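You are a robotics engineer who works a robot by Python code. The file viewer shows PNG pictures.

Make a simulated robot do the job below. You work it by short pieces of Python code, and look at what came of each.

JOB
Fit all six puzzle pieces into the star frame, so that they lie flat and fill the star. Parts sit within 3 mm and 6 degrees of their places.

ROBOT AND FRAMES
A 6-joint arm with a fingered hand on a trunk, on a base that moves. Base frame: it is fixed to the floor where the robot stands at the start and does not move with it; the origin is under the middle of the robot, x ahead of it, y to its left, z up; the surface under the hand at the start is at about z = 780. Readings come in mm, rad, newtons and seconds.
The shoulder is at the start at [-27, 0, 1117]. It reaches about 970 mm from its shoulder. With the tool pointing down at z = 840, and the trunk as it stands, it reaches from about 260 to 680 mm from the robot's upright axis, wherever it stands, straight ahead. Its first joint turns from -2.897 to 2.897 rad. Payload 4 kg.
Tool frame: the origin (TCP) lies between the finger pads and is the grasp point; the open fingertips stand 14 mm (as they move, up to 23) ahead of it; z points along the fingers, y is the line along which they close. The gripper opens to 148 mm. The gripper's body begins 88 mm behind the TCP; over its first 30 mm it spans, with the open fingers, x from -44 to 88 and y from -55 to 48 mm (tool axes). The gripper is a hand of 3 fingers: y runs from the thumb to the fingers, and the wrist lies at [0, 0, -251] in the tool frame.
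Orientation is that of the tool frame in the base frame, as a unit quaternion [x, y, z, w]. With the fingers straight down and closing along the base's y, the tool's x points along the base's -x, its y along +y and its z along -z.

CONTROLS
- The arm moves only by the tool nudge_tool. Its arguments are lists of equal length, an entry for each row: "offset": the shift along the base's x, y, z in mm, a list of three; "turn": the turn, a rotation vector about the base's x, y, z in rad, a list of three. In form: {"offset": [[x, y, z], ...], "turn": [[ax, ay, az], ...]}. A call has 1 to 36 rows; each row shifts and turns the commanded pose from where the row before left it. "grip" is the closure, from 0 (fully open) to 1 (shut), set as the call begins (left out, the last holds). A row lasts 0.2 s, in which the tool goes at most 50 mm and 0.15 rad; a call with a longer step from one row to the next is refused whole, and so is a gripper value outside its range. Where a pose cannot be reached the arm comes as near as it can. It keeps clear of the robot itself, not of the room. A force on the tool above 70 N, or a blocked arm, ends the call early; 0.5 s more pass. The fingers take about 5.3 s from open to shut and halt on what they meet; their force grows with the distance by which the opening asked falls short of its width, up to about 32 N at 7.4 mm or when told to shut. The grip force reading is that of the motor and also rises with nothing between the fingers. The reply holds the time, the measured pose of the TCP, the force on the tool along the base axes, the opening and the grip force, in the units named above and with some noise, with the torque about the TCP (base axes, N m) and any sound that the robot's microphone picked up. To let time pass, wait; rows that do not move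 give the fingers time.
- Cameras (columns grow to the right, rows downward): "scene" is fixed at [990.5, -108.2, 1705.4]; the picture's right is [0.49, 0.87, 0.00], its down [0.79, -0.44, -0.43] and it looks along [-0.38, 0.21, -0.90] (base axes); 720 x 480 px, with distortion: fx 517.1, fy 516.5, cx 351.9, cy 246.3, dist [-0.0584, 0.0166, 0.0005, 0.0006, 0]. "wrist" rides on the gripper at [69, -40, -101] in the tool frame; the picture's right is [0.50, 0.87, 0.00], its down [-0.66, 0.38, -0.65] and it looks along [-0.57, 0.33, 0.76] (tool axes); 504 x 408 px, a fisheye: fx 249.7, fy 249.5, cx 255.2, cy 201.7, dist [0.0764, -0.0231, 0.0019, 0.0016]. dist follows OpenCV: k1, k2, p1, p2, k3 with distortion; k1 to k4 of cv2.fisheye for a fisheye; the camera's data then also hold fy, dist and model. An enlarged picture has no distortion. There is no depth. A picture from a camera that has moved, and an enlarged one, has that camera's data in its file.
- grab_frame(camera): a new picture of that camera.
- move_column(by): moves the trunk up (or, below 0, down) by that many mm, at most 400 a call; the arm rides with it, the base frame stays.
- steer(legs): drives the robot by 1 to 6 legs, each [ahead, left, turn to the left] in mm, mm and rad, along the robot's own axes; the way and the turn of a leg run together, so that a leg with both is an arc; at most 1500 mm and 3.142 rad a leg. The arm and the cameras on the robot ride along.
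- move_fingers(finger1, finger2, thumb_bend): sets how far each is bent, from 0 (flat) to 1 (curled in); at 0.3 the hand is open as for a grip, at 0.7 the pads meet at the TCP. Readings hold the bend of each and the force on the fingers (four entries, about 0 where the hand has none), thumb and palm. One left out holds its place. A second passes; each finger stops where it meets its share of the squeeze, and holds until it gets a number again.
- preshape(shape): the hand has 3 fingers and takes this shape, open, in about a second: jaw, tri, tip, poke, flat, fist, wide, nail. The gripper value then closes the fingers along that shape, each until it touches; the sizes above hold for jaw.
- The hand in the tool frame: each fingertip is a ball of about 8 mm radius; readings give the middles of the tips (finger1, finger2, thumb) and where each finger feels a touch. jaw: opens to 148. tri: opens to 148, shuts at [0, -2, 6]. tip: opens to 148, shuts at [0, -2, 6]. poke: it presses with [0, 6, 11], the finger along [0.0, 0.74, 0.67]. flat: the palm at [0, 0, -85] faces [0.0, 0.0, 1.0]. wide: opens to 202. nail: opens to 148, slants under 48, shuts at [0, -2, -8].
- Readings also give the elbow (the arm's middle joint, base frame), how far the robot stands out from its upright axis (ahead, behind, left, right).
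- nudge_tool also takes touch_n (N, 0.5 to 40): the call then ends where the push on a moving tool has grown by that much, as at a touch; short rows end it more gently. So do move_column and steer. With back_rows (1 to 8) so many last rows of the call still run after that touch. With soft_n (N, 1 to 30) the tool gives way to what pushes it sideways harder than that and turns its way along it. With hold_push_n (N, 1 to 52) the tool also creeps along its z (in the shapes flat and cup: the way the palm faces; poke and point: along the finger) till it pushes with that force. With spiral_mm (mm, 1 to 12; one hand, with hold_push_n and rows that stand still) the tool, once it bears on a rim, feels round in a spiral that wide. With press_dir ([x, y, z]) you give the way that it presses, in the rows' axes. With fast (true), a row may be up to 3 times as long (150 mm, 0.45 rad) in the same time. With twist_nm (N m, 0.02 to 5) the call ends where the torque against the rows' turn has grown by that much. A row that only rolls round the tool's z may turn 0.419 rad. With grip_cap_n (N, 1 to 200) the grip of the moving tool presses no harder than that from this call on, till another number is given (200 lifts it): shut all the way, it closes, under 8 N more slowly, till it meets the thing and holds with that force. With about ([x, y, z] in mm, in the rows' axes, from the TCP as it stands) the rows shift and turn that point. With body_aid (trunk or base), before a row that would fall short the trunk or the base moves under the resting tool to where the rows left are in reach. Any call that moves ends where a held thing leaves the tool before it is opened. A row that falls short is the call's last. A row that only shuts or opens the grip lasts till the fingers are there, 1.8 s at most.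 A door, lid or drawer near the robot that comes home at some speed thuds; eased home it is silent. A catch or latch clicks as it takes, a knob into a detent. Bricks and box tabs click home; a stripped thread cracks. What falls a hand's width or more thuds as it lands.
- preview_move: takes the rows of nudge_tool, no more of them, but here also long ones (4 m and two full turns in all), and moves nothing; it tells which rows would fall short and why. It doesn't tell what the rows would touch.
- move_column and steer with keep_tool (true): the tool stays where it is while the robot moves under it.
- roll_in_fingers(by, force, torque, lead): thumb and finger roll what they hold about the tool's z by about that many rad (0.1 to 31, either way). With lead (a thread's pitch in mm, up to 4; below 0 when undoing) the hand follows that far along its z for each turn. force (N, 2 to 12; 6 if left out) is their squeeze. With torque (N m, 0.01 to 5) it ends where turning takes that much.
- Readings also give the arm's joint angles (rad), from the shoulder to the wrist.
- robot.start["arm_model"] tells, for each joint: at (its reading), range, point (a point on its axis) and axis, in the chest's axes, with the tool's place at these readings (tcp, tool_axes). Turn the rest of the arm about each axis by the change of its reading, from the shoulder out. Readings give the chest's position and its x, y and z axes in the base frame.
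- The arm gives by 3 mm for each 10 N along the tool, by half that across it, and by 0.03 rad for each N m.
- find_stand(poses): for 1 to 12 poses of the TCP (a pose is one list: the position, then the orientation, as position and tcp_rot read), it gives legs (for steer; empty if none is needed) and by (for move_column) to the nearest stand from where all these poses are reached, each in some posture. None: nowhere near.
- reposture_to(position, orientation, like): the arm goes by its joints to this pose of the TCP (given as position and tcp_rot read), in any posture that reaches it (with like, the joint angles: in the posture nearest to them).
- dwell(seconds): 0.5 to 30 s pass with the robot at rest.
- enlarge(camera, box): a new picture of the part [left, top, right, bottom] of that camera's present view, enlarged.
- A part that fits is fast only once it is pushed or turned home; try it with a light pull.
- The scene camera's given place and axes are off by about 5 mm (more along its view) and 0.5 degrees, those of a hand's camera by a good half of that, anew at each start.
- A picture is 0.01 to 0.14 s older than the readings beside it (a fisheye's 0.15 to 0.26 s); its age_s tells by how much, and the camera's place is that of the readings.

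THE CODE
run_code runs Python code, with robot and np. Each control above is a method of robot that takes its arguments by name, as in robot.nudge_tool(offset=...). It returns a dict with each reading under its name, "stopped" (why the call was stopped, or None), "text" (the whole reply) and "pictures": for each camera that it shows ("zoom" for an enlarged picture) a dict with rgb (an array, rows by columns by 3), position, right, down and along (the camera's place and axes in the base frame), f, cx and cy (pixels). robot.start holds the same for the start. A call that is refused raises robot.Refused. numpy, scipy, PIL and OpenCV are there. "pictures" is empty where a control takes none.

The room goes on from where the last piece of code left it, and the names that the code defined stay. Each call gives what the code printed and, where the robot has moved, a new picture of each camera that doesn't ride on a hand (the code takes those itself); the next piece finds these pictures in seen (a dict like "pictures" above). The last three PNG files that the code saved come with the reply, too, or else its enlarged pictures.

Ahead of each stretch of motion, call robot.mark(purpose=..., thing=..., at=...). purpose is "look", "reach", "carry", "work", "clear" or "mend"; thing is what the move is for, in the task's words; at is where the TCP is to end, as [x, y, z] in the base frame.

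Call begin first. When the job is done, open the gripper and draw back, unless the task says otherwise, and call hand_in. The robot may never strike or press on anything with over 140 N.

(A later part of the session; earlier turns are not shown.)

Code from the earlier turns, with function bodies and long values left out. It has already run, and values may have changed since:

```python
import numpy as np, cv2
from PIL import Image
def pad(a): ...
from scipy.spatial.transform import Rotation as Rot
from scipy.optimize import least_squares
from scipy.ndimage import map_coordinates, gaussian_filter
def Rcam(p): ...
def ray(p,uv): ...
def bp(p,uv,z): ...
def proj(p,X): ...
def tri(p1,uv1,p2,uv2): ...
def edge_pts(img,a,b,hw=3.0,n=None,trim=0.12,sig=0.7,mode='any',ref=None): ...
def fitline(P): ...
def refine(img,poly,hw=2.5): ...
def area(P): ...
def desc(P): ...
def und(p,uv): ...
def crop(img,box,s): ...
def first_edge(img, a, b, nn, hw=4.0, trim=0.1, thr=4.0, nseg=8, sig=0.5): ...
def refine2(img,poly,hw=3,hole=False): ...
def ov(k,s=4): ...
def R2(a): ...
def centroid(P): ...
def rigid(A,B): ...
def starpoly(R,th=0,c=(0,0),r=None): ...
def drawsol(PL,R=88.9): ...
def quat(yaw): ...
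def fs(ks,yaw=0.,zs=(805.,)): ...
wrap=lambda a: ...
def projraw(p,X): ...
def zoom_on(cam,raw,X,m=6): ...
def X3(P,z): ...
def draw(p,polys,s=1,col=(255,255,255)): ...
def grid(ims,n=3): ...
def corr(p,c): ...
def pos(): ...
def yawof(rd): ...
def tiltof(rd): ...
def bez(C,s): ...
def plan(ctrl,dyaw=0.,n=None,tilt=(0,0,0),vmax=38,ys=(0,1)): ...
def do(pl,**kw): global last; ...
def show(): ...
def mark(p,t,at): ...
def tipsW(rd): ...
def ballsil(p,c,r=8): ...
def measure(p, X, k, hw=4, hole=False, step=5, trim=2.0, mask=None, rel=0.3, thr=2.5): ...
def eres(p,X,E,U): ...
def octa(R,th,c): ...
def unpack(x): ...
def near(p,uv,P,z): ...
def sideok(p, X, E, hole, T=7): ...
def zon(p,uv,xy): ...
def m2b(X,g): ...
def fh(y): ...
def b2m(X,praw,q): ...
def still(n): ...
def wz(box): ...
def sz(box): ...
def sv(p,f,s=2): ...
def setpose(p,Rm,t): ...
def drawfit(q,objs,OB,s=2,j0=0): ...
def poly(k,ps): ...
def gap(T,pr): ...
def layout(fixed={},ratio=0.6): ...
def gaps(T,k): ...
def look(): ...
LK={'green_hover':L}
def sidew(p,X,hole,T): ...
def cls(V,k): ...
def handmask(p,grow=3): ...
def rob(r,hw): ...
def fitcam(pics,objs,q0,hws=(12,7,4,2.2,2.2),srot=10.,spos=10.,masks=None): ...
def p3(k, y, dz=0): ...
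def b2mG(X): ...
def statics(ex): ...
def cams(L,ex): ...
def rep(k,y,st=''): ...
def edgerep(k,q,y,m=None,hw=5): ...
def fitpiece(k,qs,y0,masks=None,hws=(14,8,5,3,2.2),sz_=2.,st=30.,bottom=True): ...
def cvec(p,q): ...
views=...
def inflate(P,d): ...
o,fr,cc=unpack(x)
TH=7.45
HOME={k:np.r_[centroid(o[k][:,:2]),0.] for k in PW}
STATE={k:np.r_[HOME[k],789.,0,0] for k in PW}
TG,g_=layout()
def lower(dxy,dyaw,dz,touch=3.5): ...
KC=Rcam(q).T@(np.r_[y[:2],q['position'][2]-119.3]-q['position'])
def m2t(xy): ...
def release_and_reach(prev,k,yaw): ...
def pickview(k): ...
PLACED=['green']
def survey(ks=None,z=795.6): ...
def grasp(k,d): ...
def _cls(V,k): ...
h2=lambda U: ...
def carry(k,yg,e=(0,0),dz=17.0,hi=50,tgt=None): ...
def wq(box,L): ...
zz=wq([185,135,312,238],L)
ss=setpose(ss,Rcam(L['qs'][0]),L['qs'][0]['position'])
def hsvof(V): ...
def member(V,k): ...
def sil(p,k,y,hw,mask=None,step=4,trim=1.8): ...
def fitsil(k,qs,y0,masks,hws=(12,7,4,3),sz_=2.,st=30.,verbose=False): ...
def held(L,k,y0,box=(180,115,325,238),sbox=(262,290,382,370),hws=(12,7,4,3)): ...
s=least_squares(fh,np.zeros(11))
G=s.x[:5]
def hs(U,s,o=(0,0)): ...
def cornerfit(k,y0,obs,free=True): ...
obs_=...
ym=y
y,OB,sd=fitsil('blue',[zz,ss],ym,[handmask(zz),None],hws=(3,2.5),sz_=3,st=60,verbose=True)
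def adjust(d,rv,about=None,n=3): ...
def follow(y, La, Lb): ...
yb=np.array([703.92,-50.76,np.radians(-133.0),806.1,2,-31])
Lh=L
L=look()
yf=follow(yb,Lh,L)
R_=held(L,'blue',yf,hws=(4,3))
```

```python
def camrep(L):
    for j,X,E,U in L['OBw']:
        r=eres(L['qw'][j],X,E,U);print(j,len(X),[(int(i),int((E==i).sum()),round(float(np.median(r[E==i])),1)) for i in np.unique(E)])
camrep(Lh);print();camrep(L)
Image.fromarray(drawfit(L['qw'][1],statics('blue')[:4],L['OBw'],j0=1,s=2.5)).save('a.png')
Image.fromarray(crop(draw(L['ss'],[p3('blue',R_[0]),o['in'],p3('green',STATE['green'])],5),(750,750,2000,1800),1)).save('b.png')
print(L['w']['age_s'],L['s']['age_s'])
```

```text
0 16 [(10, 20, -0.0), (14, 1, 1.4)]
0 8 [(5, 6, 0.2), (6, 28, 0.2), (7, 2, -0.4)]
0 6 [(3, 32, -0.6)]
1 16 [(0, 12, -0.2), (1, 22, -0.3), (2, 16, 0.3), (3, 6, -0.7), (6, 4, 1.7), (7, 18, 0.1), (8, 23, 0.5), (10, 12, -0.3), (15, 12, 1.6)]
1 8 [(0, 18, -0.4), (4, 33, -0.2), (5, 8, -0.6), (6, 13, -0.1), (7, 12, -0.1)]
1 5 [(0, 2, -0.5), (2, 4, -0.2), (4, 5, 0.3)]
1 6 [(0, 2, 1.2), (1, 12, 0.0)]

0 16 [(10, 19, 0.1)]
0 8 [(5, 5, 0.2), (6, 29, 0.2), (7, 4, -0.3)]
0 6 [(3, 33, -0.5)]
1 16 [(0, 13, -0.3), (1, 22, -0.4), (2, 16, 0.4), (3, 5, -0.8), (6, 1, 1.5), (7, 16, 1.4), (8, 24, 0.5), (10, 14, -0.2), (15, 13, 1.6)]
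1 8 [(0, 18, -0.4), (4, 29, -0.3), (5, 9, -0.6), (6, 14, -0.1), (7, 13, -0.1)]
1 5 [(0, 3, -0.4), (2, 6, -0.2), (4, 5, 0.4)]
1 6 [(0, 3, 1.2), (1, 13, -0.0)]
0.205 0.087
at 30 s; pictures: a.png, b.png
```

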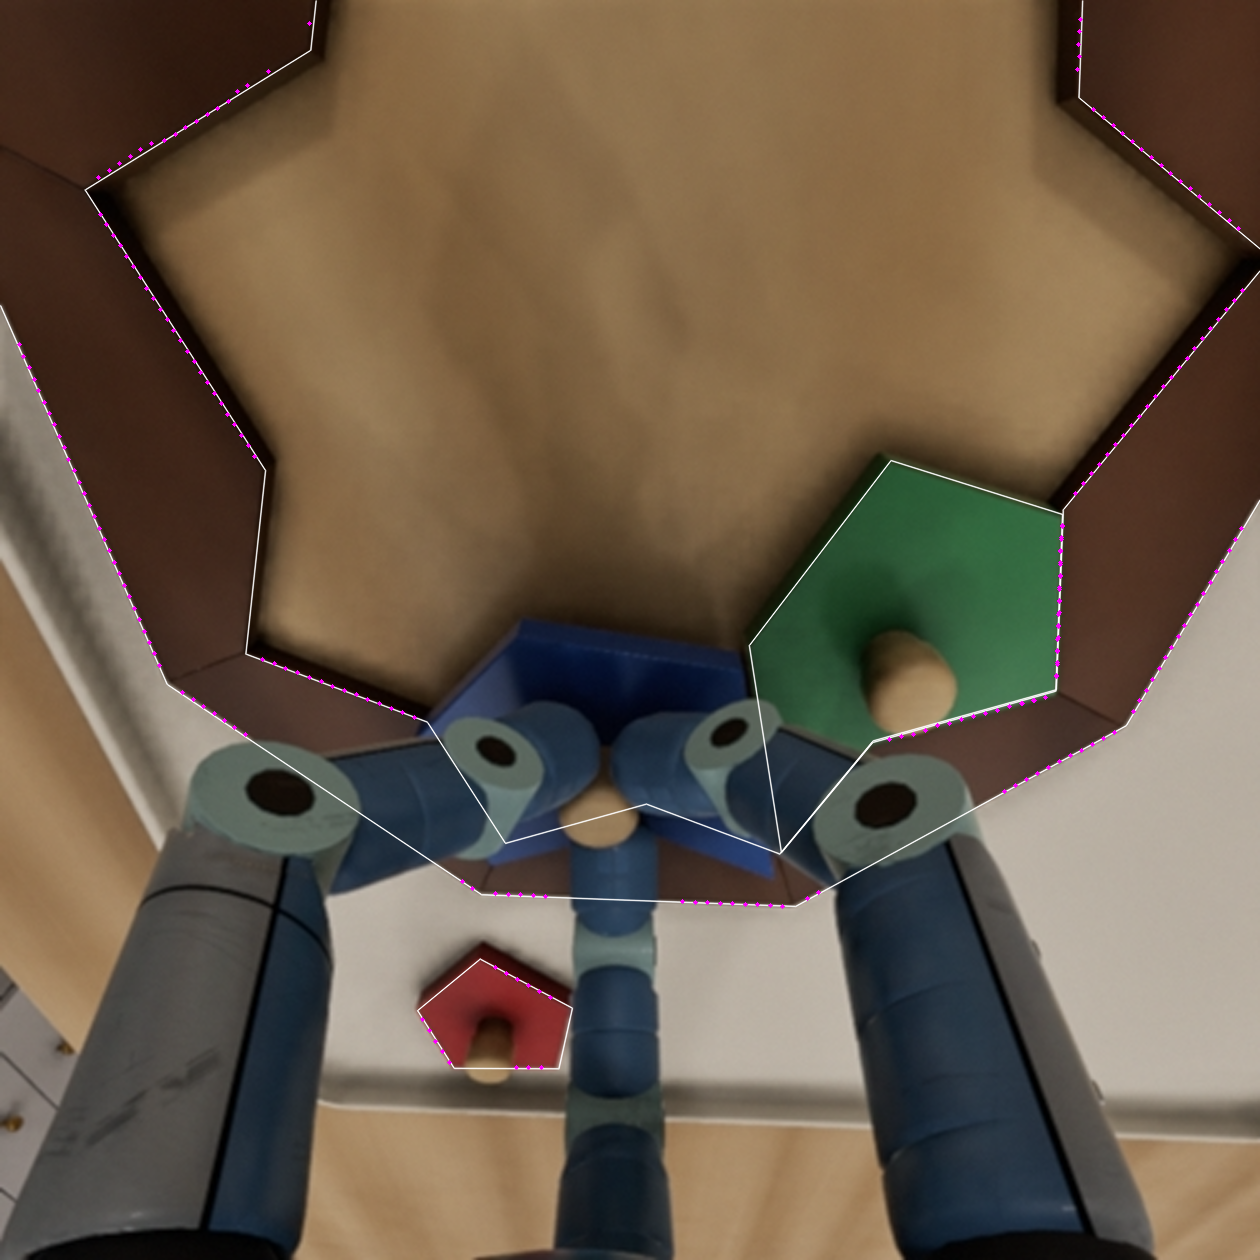

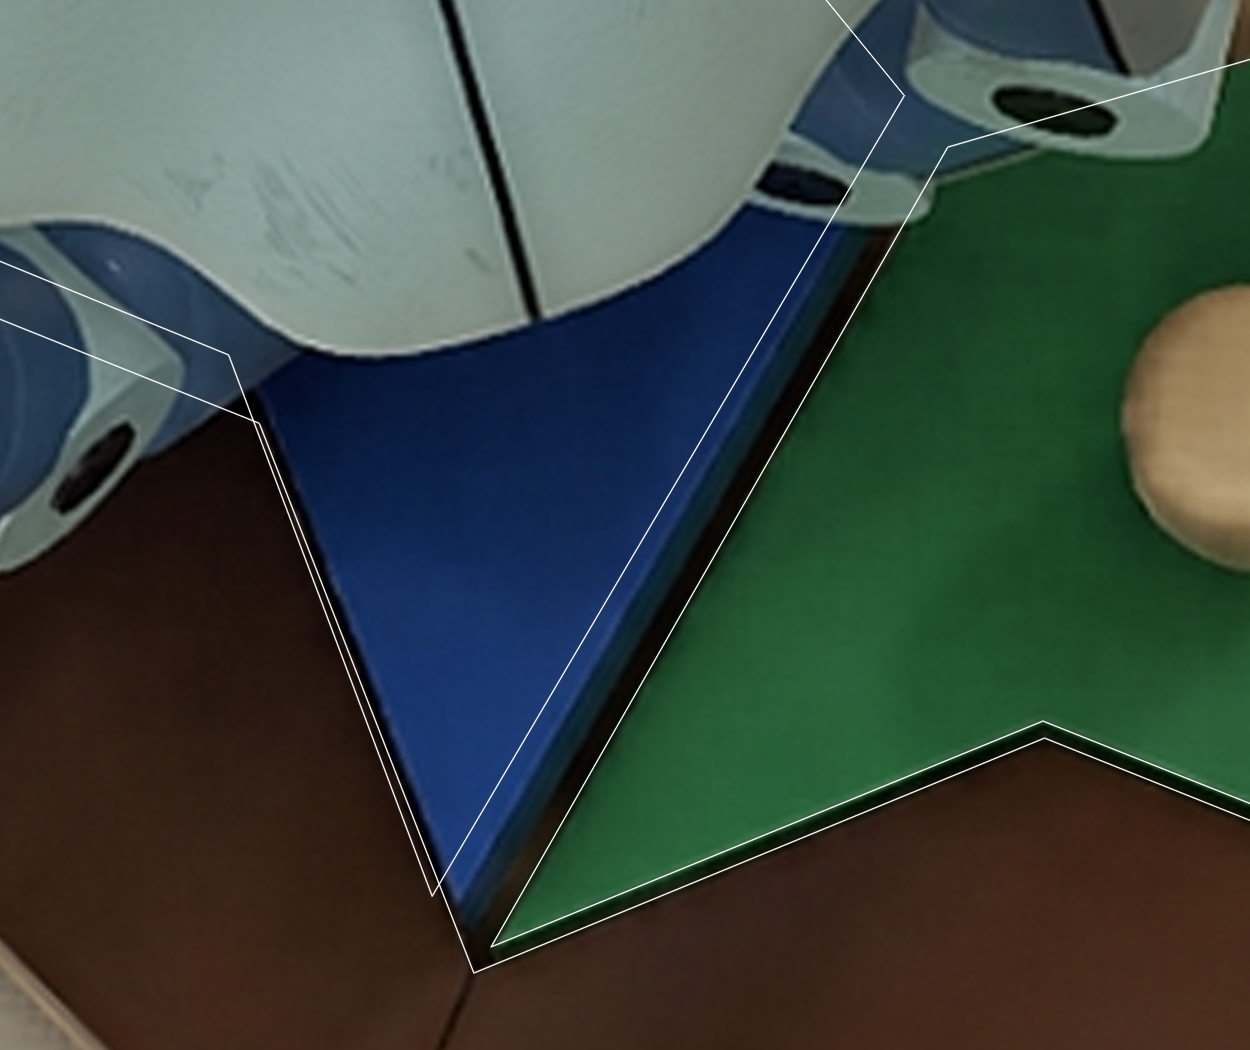

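```python
L2=look();print(L2['w']['position']-L['w']['position'],L2['w']['age_s'],np.abs(L2['w']['rgb'].astype(float)-L['w']['rgb']).mean(),np.abs(L2['s']['rgb'].astype(float)-L['s']['rgb']).mean())
cams(L2,'blue');print(L2['qw'][0]['position']-L['qw'][0]['position'])
last=robot.dwell(seconds=0.5);show()
L3=look();cams(L3,'blue');print(L3['qw'][0]['position']-L['qw'][0]['position'],L3['w']['position']-L['w']['position'])
yf=follow(yb,Lh,L3);rep('blue',yf);R_=held(L3,'blue',yf,hws=(4,3));L=L3
Image.fromarray(crop(draw(L['ss'],[p3('blue',R_[0]),o['in'],p3('green',STATE['green'])],5),(750,750,2000,1800),1)).save('b.png')
```

```text
[0. 0. 0.] 0.205 2.93734777861762 0.7971857230674658
wrist [-0.9  -0.94 -2.92] [-4.86 -0.35 12.27] (329, 0.33)
scene [-0.   -0.   -0.   -0.08  0.07  0.77] (471, 0.17)
[-0.   -0.01  0.  ]
t 30.6 pos [708.1, -46.9, 821.5] yaw -100.55 tilt [ 0.28 18.44] F [-0.6, -0.4, -0.9] T [-0.03, -0.02, -0.03] w 16.9 gf 11.0 stop None
  tips [[6.9, 3.9, 3.1], [-14.7, 7.0, 5.0], [0.9, -13.6, 3.9]] [6.1, 8.9, 0.1, 0.0, 7.6, 0.1] q [0.176, 0.588, 0.0, 1.991, 0.063, 0.443, 0.23]
wrist [-0.33 -0.69 -2.48] [-3.35  2.76  5.35] (328, 0.32)
scene [-0.   -0.   -0.   -0.08  0.07  0.75] (468, 0.17)
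[0.46 0.14 0.54] [-0.1 -0.1  0.1]
blue xy [708.28 -51.04] yaw -131.47 z 803.80 tilt [  2.41 -11.93] | to go [0.6 0.4] -0.04 deg 
    [(0, 0, 'b', 2, -0.2), (0, 2, 't', 19, -0.1), (0, 3, 't', 30, -0.1), (0, 4, 't', 11, 0.6), (0, 5, 'b', 59, -0.1), (1, 2, 'b', 2, -2.8), (1, 4, 'b', 39, -3.5)]
blue xy [708.06 -50.86] yaw -131.59 z 804.14 tilt [  3.28 -11.69] | to go [0.83 0.22] 0.09 deg [0.1  0.1  0.13 0.18 2.57 2.62]
    [(0, 0, 'b', 2, -3.0), (0, 2, 't', 19, -0.0), (0, 3, 't', 30, -0.1), (0, 4, 't', 11, 0.3), (0, 5, 'b', 60, 0.1), (1, 2, 'b', 4, -0.3), (1, 4, 'b', 39, -2.6)]
blue xy [707.61 -50.2 ] yaw -131.59 z 805.60 tilt [22.32 -1.41] | to go [ 1.28 -0.44] 0.08 deg [0.11 0.12 0.16 0.26 5.03 5.13]
at 31 s; pictures: scene, a.png, b.png
```

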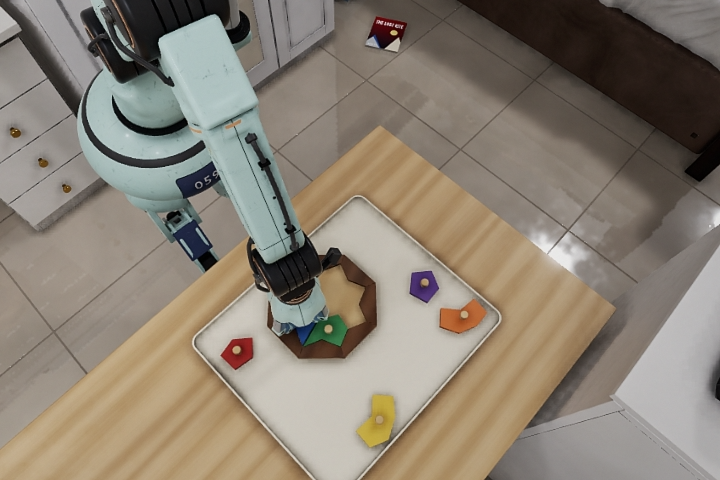

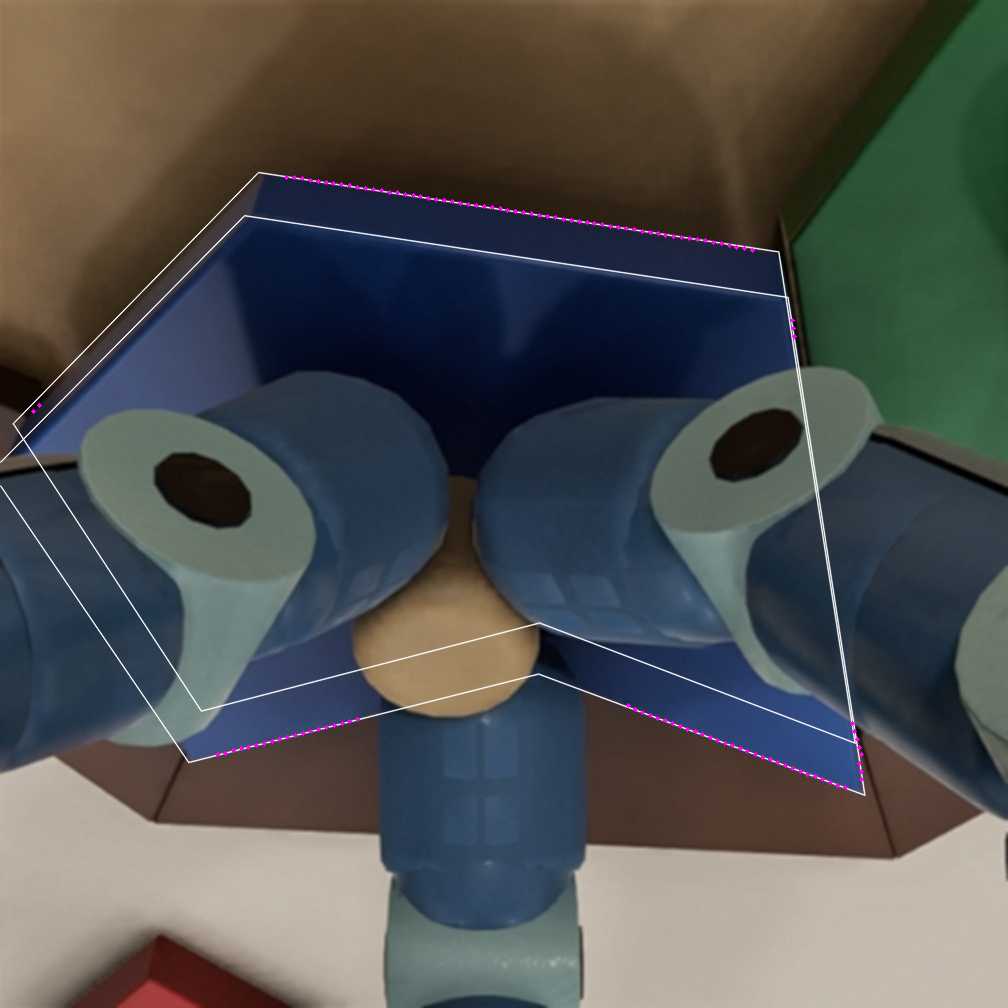

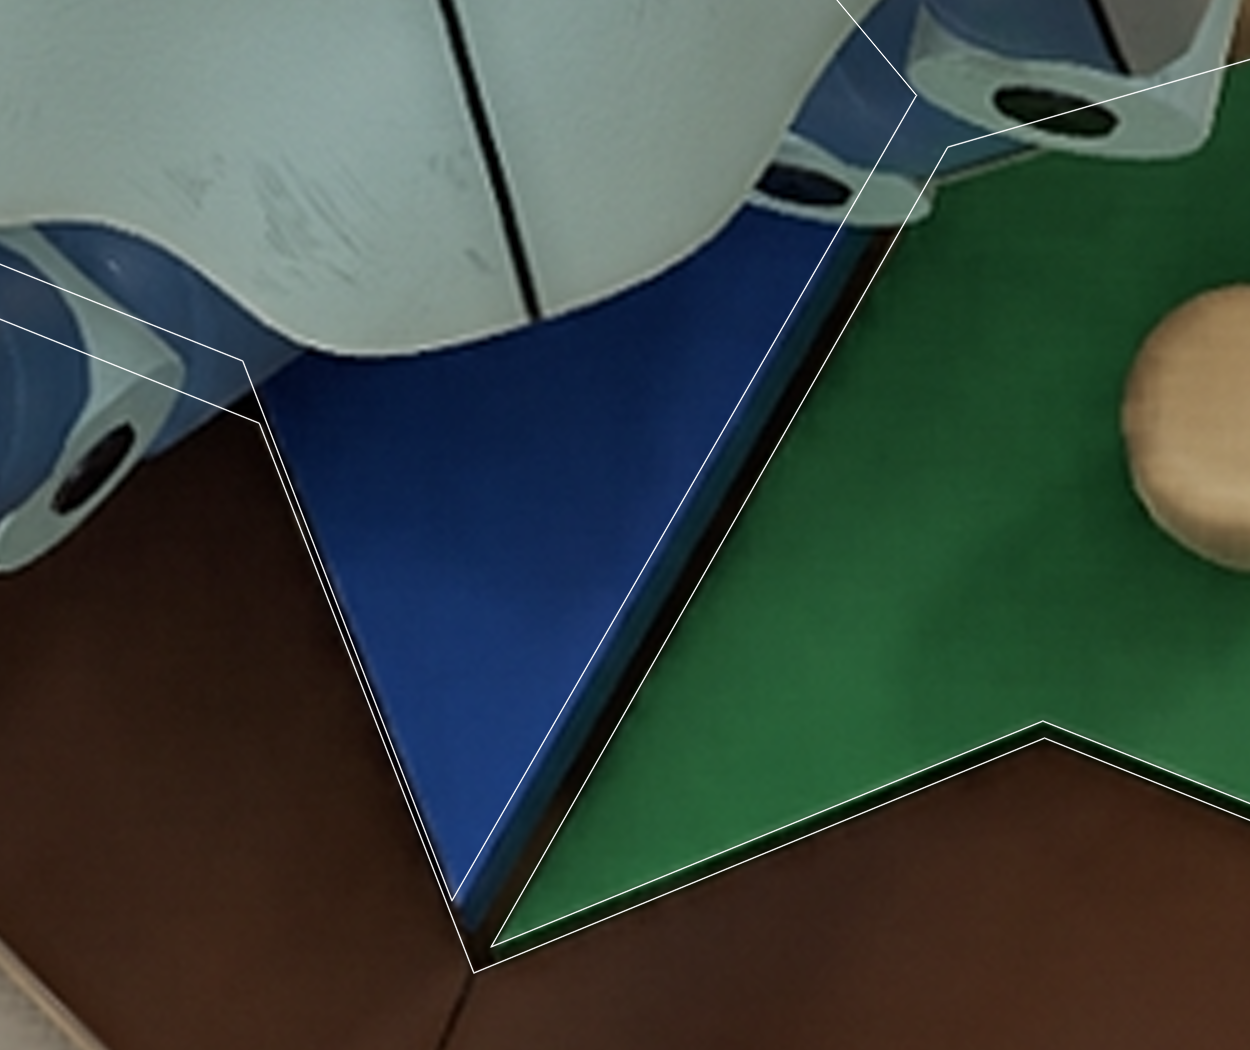

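```python
def lower(dxy,dyaw,dz,touch=3.0):
    fz=np.array([.06,.14,.24,.26,.18,.12,0]);fx=np.array([.7,.3,0,0,0,0,0])
    return do(dict(offset=np.c_[fx*dxy[0],fx*dxy[1],-fz*dz].tolist(),turn=np.c_[0*fx,0*fx,fx*dyaw].tolist()),touch_n=touch)
lower([0.2,0.55],0,9.0)
Lp=L;L=look();LK['blue_down']=L;cams(L,'blue');yf=follow(yb,Lh,L);rep('blue',yf);R_=held(L,'blue',yf,hws=(4,3))
Image.fromarray(crop(L['ss']['rgb'],(150,150,400,360),4)).save('b.png')
```

```text
t 32.1 pos [708.3, -44.7, 812.2] yaw -100.55 tilt [ 0.28 18.44] F [0.1, -0.2, 0.3] T [-0.02, 0.0, 0.0] w 16.9 gf 11.1 stop None
  tips [[6.9, 3.9, 3.1], [-14.3, 6.5, 3.9], [0.9, -13.6, 3.9]] [6.5, 9.3, 0.0, 0.0, 7.7, 0.0] q [0.175, 0.609, 0.0, 1.986, 0.065, 0.428, 0.232]
wrist [-0.19  0.15 -1.18] [-1.65  3.76  5.2 ] (384, 0.35)
scene [-0.   -0.    0.   -0.05  0.11  1.17] (477, 0.19)
blue xy [708.99 -50.14] yaw -131.46 z 795.66 tilt [  2.09 -12.48] | to go [-0.11 -0.5 ] -0.05 deg 
    [(0, 2, 't', 18, 0.2), (0, 3, 't', 30, -0.3), (0, 4, 't', 10, 0.2), (0, 5, 'b', 59, -0.3), (1, 2, 'b', 2, -2.2), (1, 4, 'b', 39, -1.5)]
blue xy [708.28 -50.11] yaw -130.82 z 796.06 tilt [  2.26 -11.26] | to go [ 0.61 -0.53] -0.69 deg [0.16 0.12 0.19 0.2  2.6  2.8 ]
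    [(0, 2, 't', 19, 0.1), (0, 3, 't', 30, -0.2), (0, 4, 't', 11, 0.2), (0, 5, 'b', 60, -0.1), (1, 2, 'b', 5, 0.5), (1, 4, 'b', 40, -1.7)]
blue xy [708.13 -49.08] yaw -131.57 z 798.07 tilt [25.45 17.04] | to go [ 0.75 -1.56] 0.07 deg [0.1  0.12 0.14 0.24 4.89 4.82]
at 32 s; pictures: scene, a.png, b.png
```

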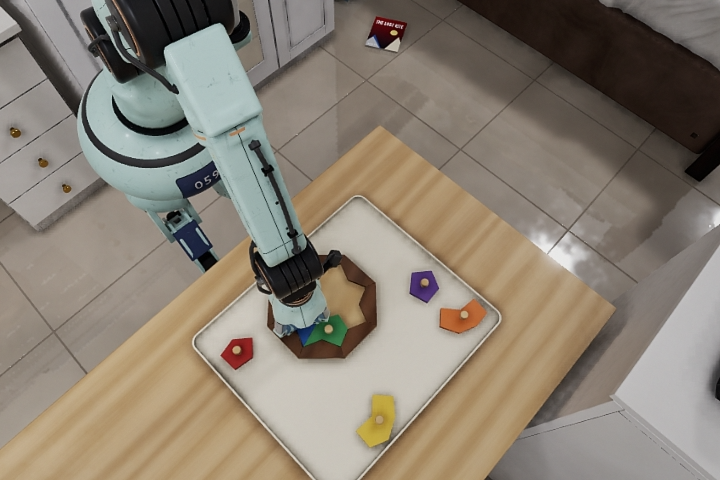

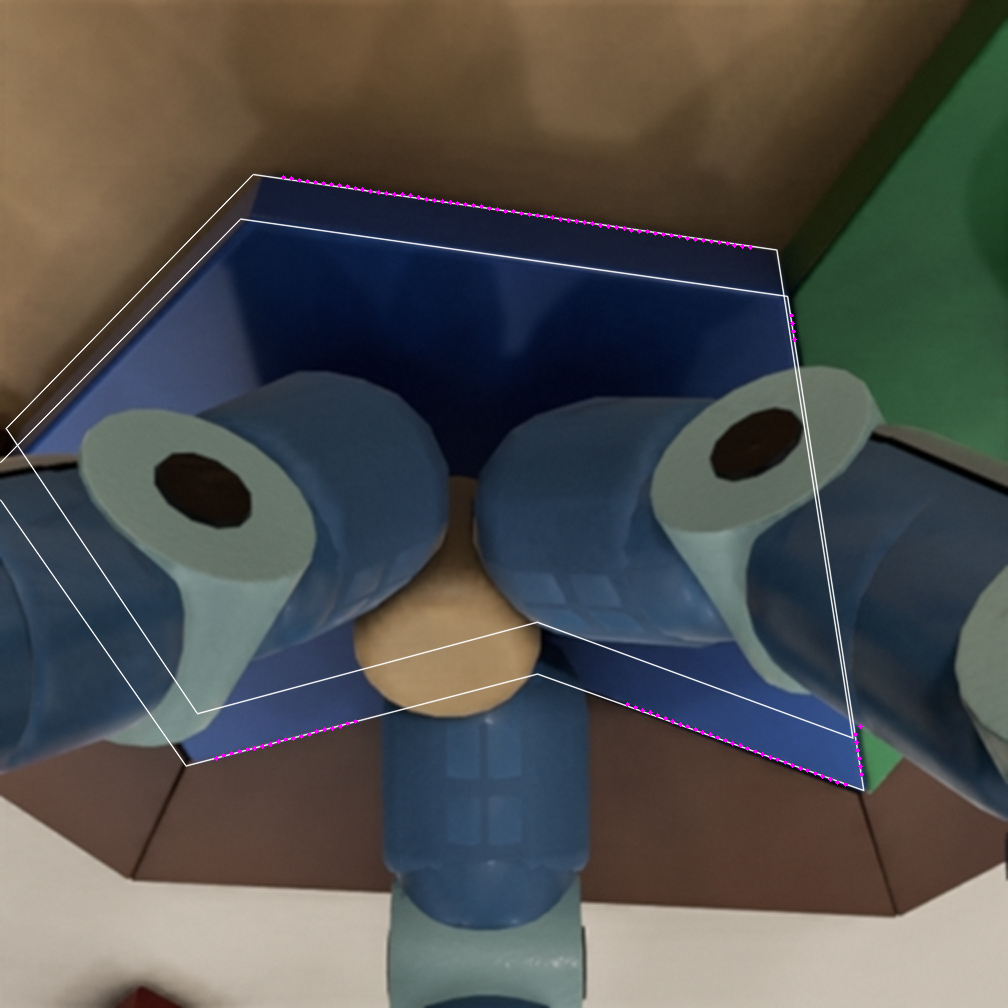

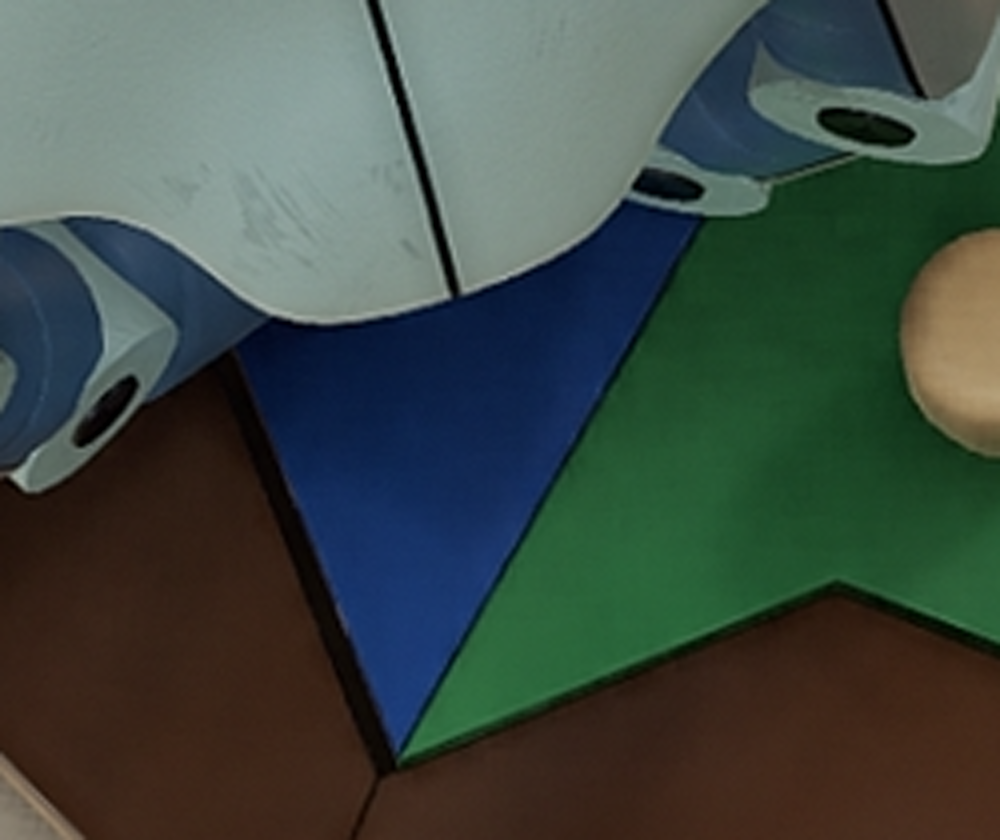

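```python
def snug(d,dyaw=0,touch=3):
    return do(dict(offset=[(np.array(d)*a).tolist() for a in (.5,.5,0)],turn=[[0,0,dyaw*a] for a in (.5,.5,0)]),touch_n=touch)
snug([0.1,-1.1,-0.5])
L=look();LK['blue_snug']=L;cams(L,'blue');yf=follow(yb,Lh,L);rep('blue',yf)
Image.fromarray(crop(sz([262,290,382,370])['rgb'],(150,150,400,360),4)).save('b.png');sv(wz([180,115,325,238]),'a')
```

```text
t 33.1 pos [708.9, -46.9, 812.3] yaw -100.55 tilt [ 0.28 18.44] F [0.5, 2.5, 2.7] T [-0.02, 0.01, -0.01] w 17.1 gf 15.7 stop None
  tips [[6.7, 2.4, 3.0], [-14.3, 6.5, 3.9], [0.9, -13.6, 3.9]] [10.0, 12.7, 0.1, 0.1, 11.9, 0.1] q [0.176, 0.611, 0.0, 1.984, 0.065, 0.428, 0.23]
wrist [ 0.52  1.21 -1.61] [-4.89  5.77 -0.15] (378, 0.29)
scene [-0.   -0.    0.   -0.07  0.23  2.3 ] (466, 0.2)
blue xy [709.52 -50.89] yaw -131.32 z 794.70 tilt [ -1.69 -10.8 ] | to go [-0.64  0.25] -0.19 deg
at 33 s; pictures: scene, b.png, a.png
```

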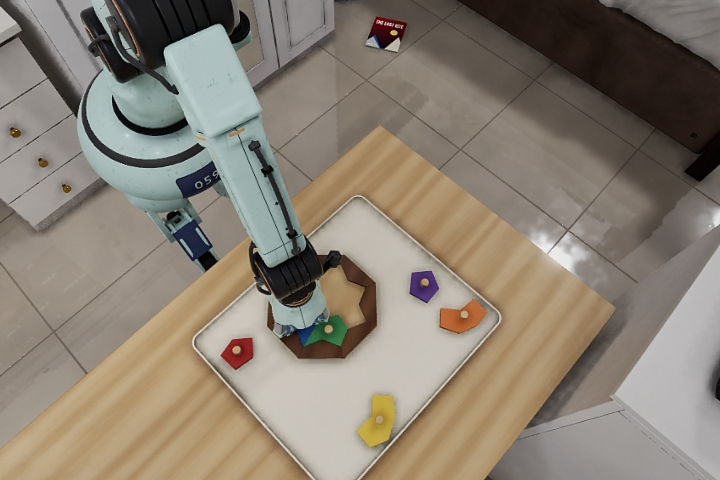

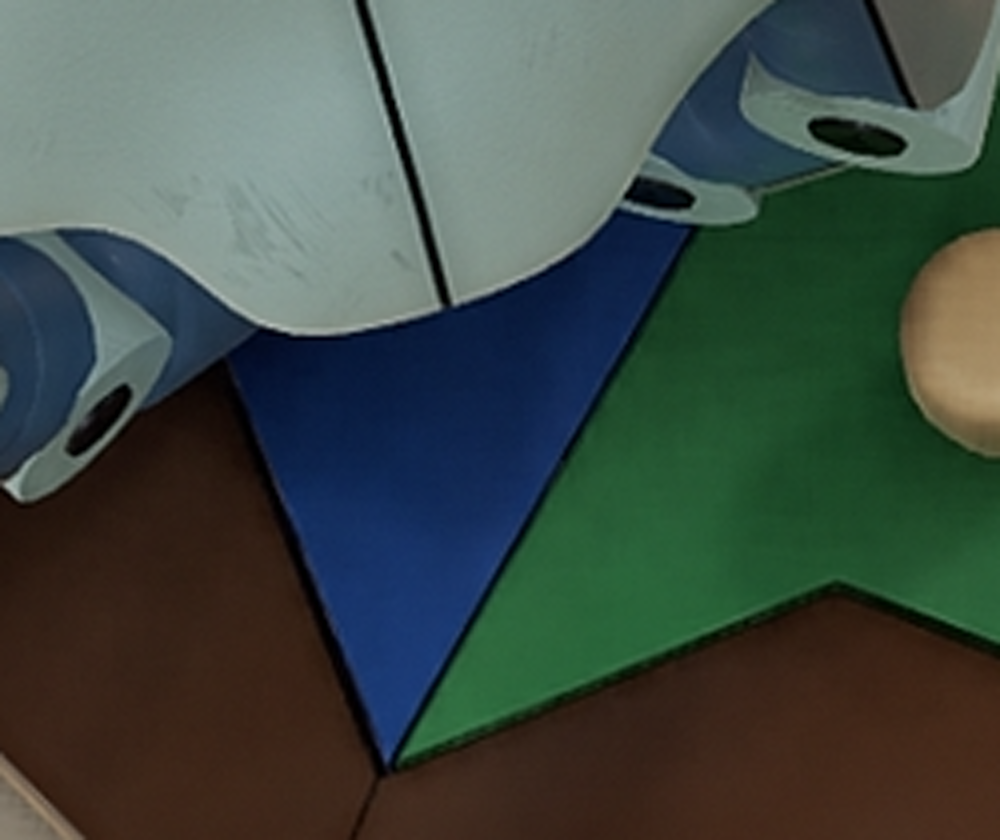

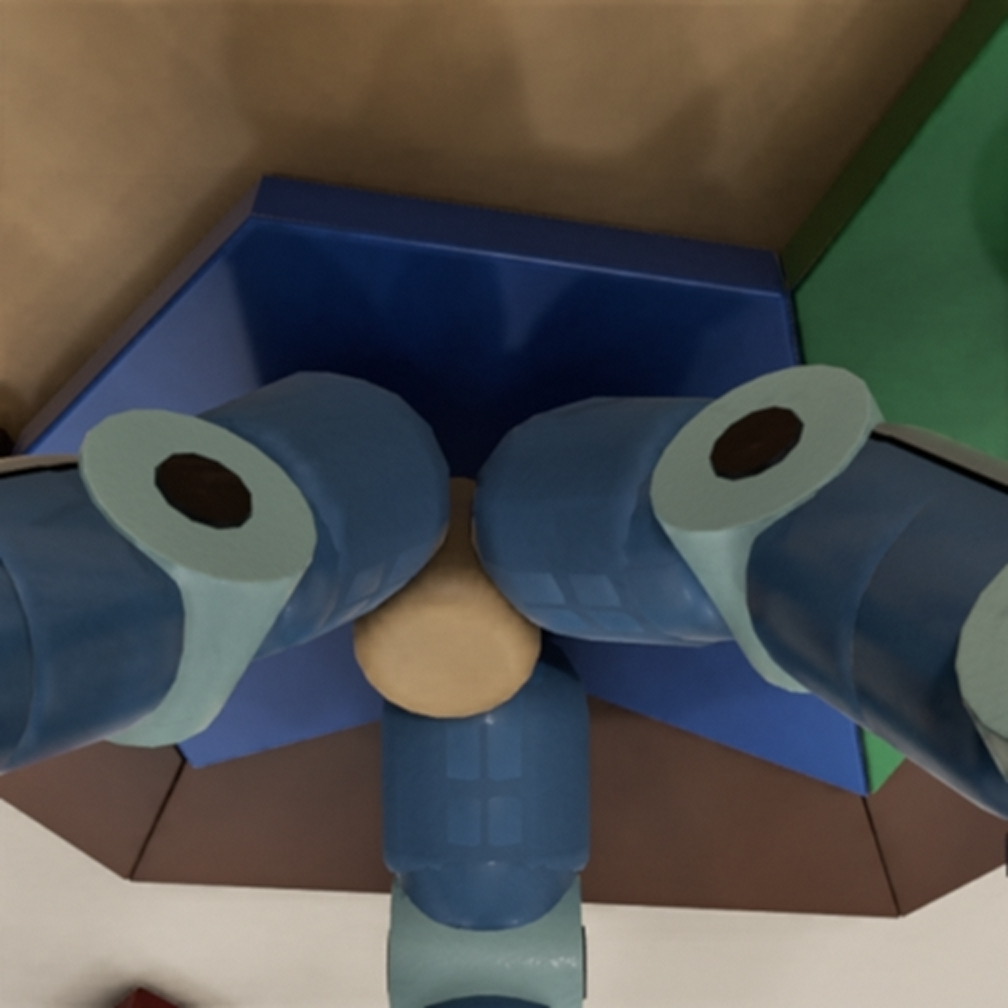

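```python
STATE['blue']=np.r_[TG['blue'],795.6,0,0];PLACED.append('blue')
KT=[]
for n in ('green_hover','green_down','blue_pick','blue_hover','blue_down','blue_snug'):
    Lx=LK[n];q=Lx['qw'][0];kb=m2b(q['position']+Rcam(q)@KC,G);KT.append(Rot.from_quat(Lx['rd']['tcp_rot']).inv().apply(kb-Lx['rd']['position']));print(n,KT[-1],kb-Lx['rd']['position'])
KT=np.mean(KT,0)
def m2t(xy,yaw):return (m2b(np.r_[xy,789],G)-Rot.from_quat(quat(yaw)).apply(KT))[:2]
def addstill(pl,n=1):return dict(offset=pl['offset']+[[0,0,0]]*n,turn=pl['turn']+[[0,0,0]]*n)
def release(prev,dxy=(0,0),up=(0.2,0.3,0.8,1.5,2.2)):
    mark('clear',prev+' puzzle piece',pos()+[0,0,30]);do(dict(offset=[[dxy[0]*(i==0),dxy[1]*(i==0),u] for i,u in enumerate(up)],turn=[[0,0,0]]*len(up)),grip=0.82)
def reach(k,yaw,tilt=(0,0,0),bias=(0,0)):
    assert last['grip_width']>22
    p0=pos();t=np.r_[m2t(HOME[k][:2],np.radians(yaw))+bias,831.]
    pl=addstill(plan([p0+[0,0,50],p0+[0,0,57],np.r_[t[:2],868],t],wrap(np.radians(yaw)-yawof(last)),n=12,ys=(0.12,0.95),tilt=tilt));r=robot.preview_move(**pl);print(r['text'].split('\n')[0])
    assert 'every row is in reach' in r['text']
    mark('reach',k+' puzzle piece',np.r_[t[:2],808]);do(pl)
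release('blue',(0,0.3));reach('yellow',-100.5,tilt=(0,-0.019,0))
qs=survey();d=pickview('yellow');sv(qs[1],'b',1.5)
```

```text
green_hover [-3.66 -0.73 15.89] [  3.28   1.83 -15.88]
green_down [-2.7  -1.24 18.08] [  2.92   0.85 -18.07]
blue_pick [-3.62 -1.04 16.2 ] [  3.47   1.62 -16.18]
blue_hover [-0.56  1.01 15.49] [  0.83  -0.76 -15.49]
blue_down [-0.47  1.45 16.94] [  1.02  -0.72 -16.96]
blue_snug [ 0.95  1.11 18.01] [  0.94   0.73 -18.03]
t 35.2 pos [707.6, -47.6, 817.2] yaw -100.55 tilt [ 0.28 18.44] F [1.0, 0.5, 0.7] T [0.01, 0.0, 0.01] w 26.6 gf 0.0 stop None
  tips [[16.4, 10.6, 5.9], [-18.7, 11.3, 6.0], [-0.1, -21.1, 4.9]] [0.1, 0.0, 0.0, 0.1, 0.0, 0.0] q [0.178, 0.6, 0.0, 1.99, 0.065, 0.435, 0.227]
every row is in reach
t 38.1 pos [934.2, -9.2, 829.3] yaw -100.71 tilt [0.26 2.82] F [0.6, -0.2, 0.5] T [0.0, -0.05, 0.01] w 27.3 gf 0.0 stop None
  tips [[18.0, 10.3, 6.4], [-18.6, 10.0, 5.5], [0.5, -20.5, 6.2]] [0.1, 0.0, 0.0, 0.1, 0.0, 0.0] q [0.157, 1.042, 0.0, 0.925, 0.028, 1.038, 0.295]
scene [-0.   -0.03  0.05] (195, 0.05)
green xy [754.5  -12.51] yaw 62.70 z 795.60 tilt [-0.  0.] | to go [-0.07 -0.09] -0.24 deg (98, 0.07)
blue xy [709.44 -50.4 ] yaw -131.39 z 795.60 tilt [ 0.01 -0.05] | to go [-0.56 -0.24] -0.12 deg (235, 0.25)
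green    0 frame [0.54 0.75]    1 frame [0.37 0.5 ]    4 blue [0.41 0.55]    5 frame [0.3  0.37]
blue    1 frame [1.24 1.26]    2 frame [0.26 0.36]    3 frame [0.93 0.97]    4 green [0.55 0.41]
[ 0.37  1.68 -0.53] [ 0.04 -0.26 -0.17] (44, 0.1)
to go [ -2.44  -3.28 -22.75]
at 38 s; pictures: scene, a.png, b.png
```

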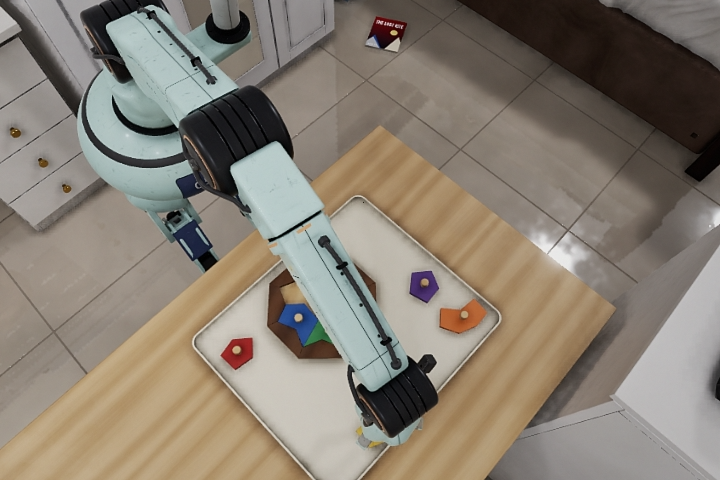

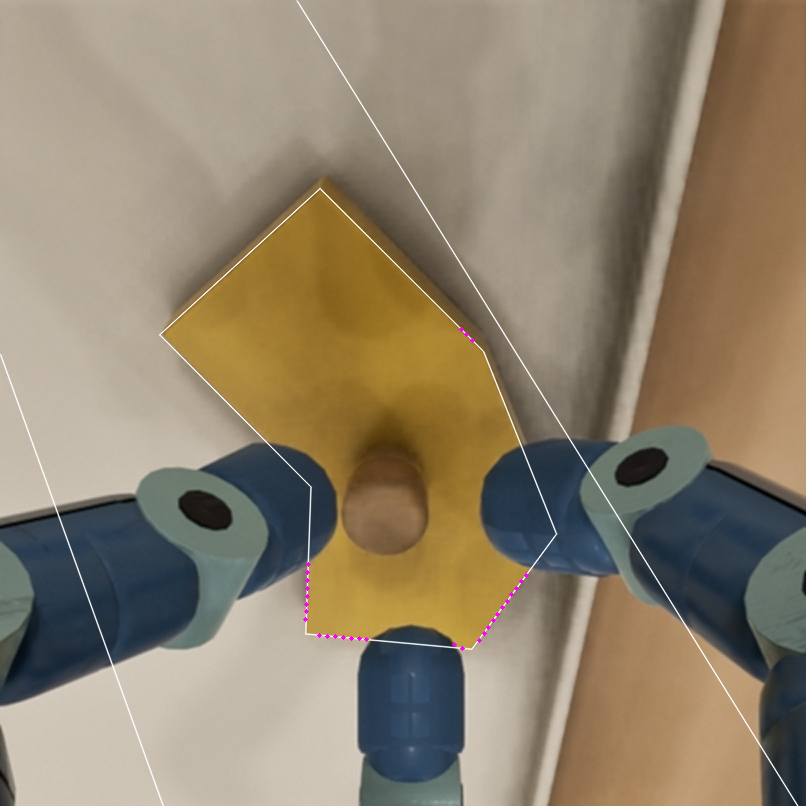

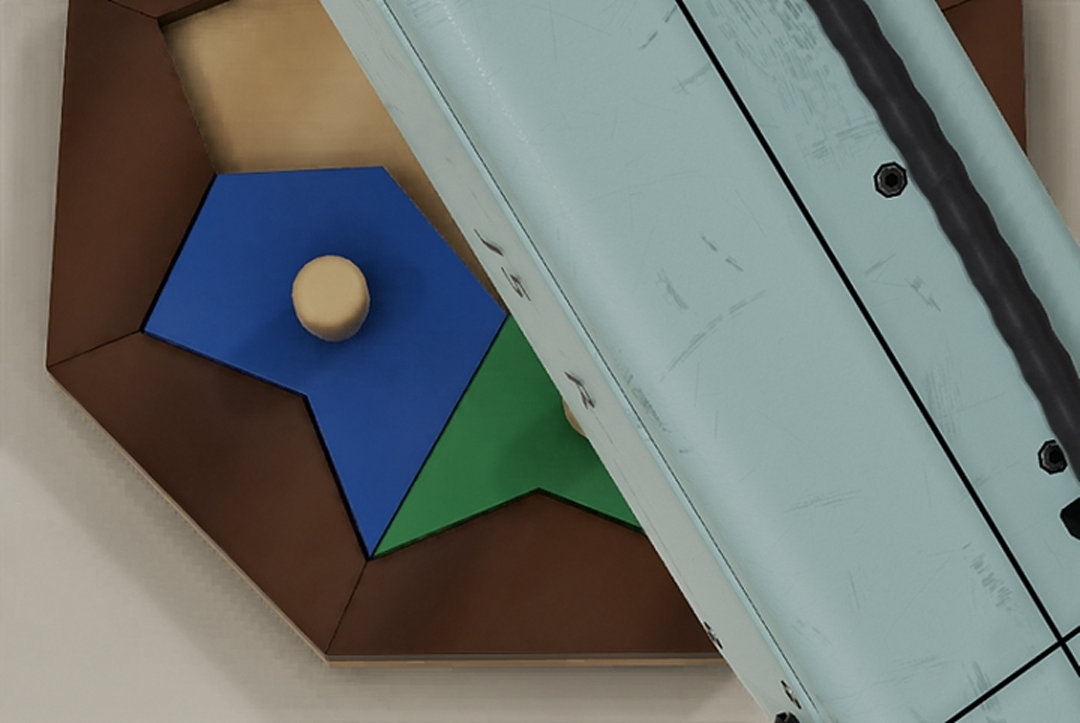

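```python
_cls1=_cls
def _cls(V,k):
    if k=='yellow':
        h,s,v=hsvof(V);return (h>37.5)&(h<58)&(s>.56)&(v>.3)
    return _cls1(V,k)
d=pickview('yellow')
def grasp(k,d,z=808.5):
    t=pos()+d;t[2]=z;dd=t-pos();do(plan([t+[0,0,16],t],n=5),touch_n=4)
    Lg=dict(w=wz([150,60,350,230]),wide=wz([90,20,420,290]),rd=last);LK[k+'_at']=Lg
    assert last['stopped'] is None and max(last['finger forces'])<0.6
    do(still(1),grip=1.0,grip_cap_n=16);Lg['w2']=wz([150,60,350,230])
    q=LK[k+'_pick']['qw'][0];q0=setpose(q,Rcam(q),q['position']+dd)
    qw,c,OB,st=fitcam([Lg['w'],Lg['wide']],statics(None),q0,hws=(9,6,4,2.2),srot=2,spos=.5);print('at',qw[0]['position']-q0['position'],c[3:],st);Lg['qw']=qw
    y,OB,st=fitpiece(k,[setpose(Lg['w2'],Rcam(qw[0]),qw[0]['position'])],STATE[k],[handmask(Lg['w2'])],sz_=.02,st=.5);print('gripped',(y-STATE[k])*[1,1,57.3,1,1,1],st[:2]);Lg['y']=y;Lg['h']=qw[0]['position'][2]-789;print('h',Lg['h'])
    Image.fromarray(grid([draw(qw[0],[p3(k,STATE[k])],1.5),draw(setpose(Lg['w2'],Rcam(qw[0]),qw[0]['position']),[p3(k,y)],1.5)],2)).save('a.png')
grasp('yellow',d,808.2)
```

```text
[ 0.23  1.7  -0.02] [ 1.53  0.58 -2.36] (92, 0.12)
to go [ -2.31  -3.48 -23.15]
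t 39.5 pos [931.5, -11.6, 810.4] yaw -100.71 tilt [0.26 2.82] F [-0.1, 0.1, 0.4] T [0.01, 0.0, 0.01] w 27.3 gf 0.1 stop None
  tips [[18.0, 10.3, 6.4], [-18.6, 10.0, 5.5], [0.5, -20.5, 6.2]] [0.0, 0.0, 0.1, 0.0, 0.1, 0.1] q [0.161, 1.068, 0.0, 0.935, 0.028, 1.002, 0.291]
t 41.0 pos [931.5, -11.8, 810.8] yaw -100.71 tilt [1.54 1.28] F [0.4, -0.1, -0.4] T [0.03, 0.01, 0.01] w 11.1 gf 15.3 stop None
  tips [[10.9, 6.1, 5.4], [-10.2, 5.5, 5.7], [0.0, -11.0, 4.9]] [13.6, 13.8, 0.0, 0.0, 13.8, 0.0] q [0.161, 1.066, 0.0, 0.937, 0.028, 1.0, 0.29]
at [ 0.44 -0.31  1.54] [-3.18  0.57  0.14] (107, 0.16)
gripped [ 1.43 -0.51  1.23  0.    0.08 -0.03] (71, 0.36)
h 123.09578930696932
at 41 s; pictures: scene, b.png, a.png
```

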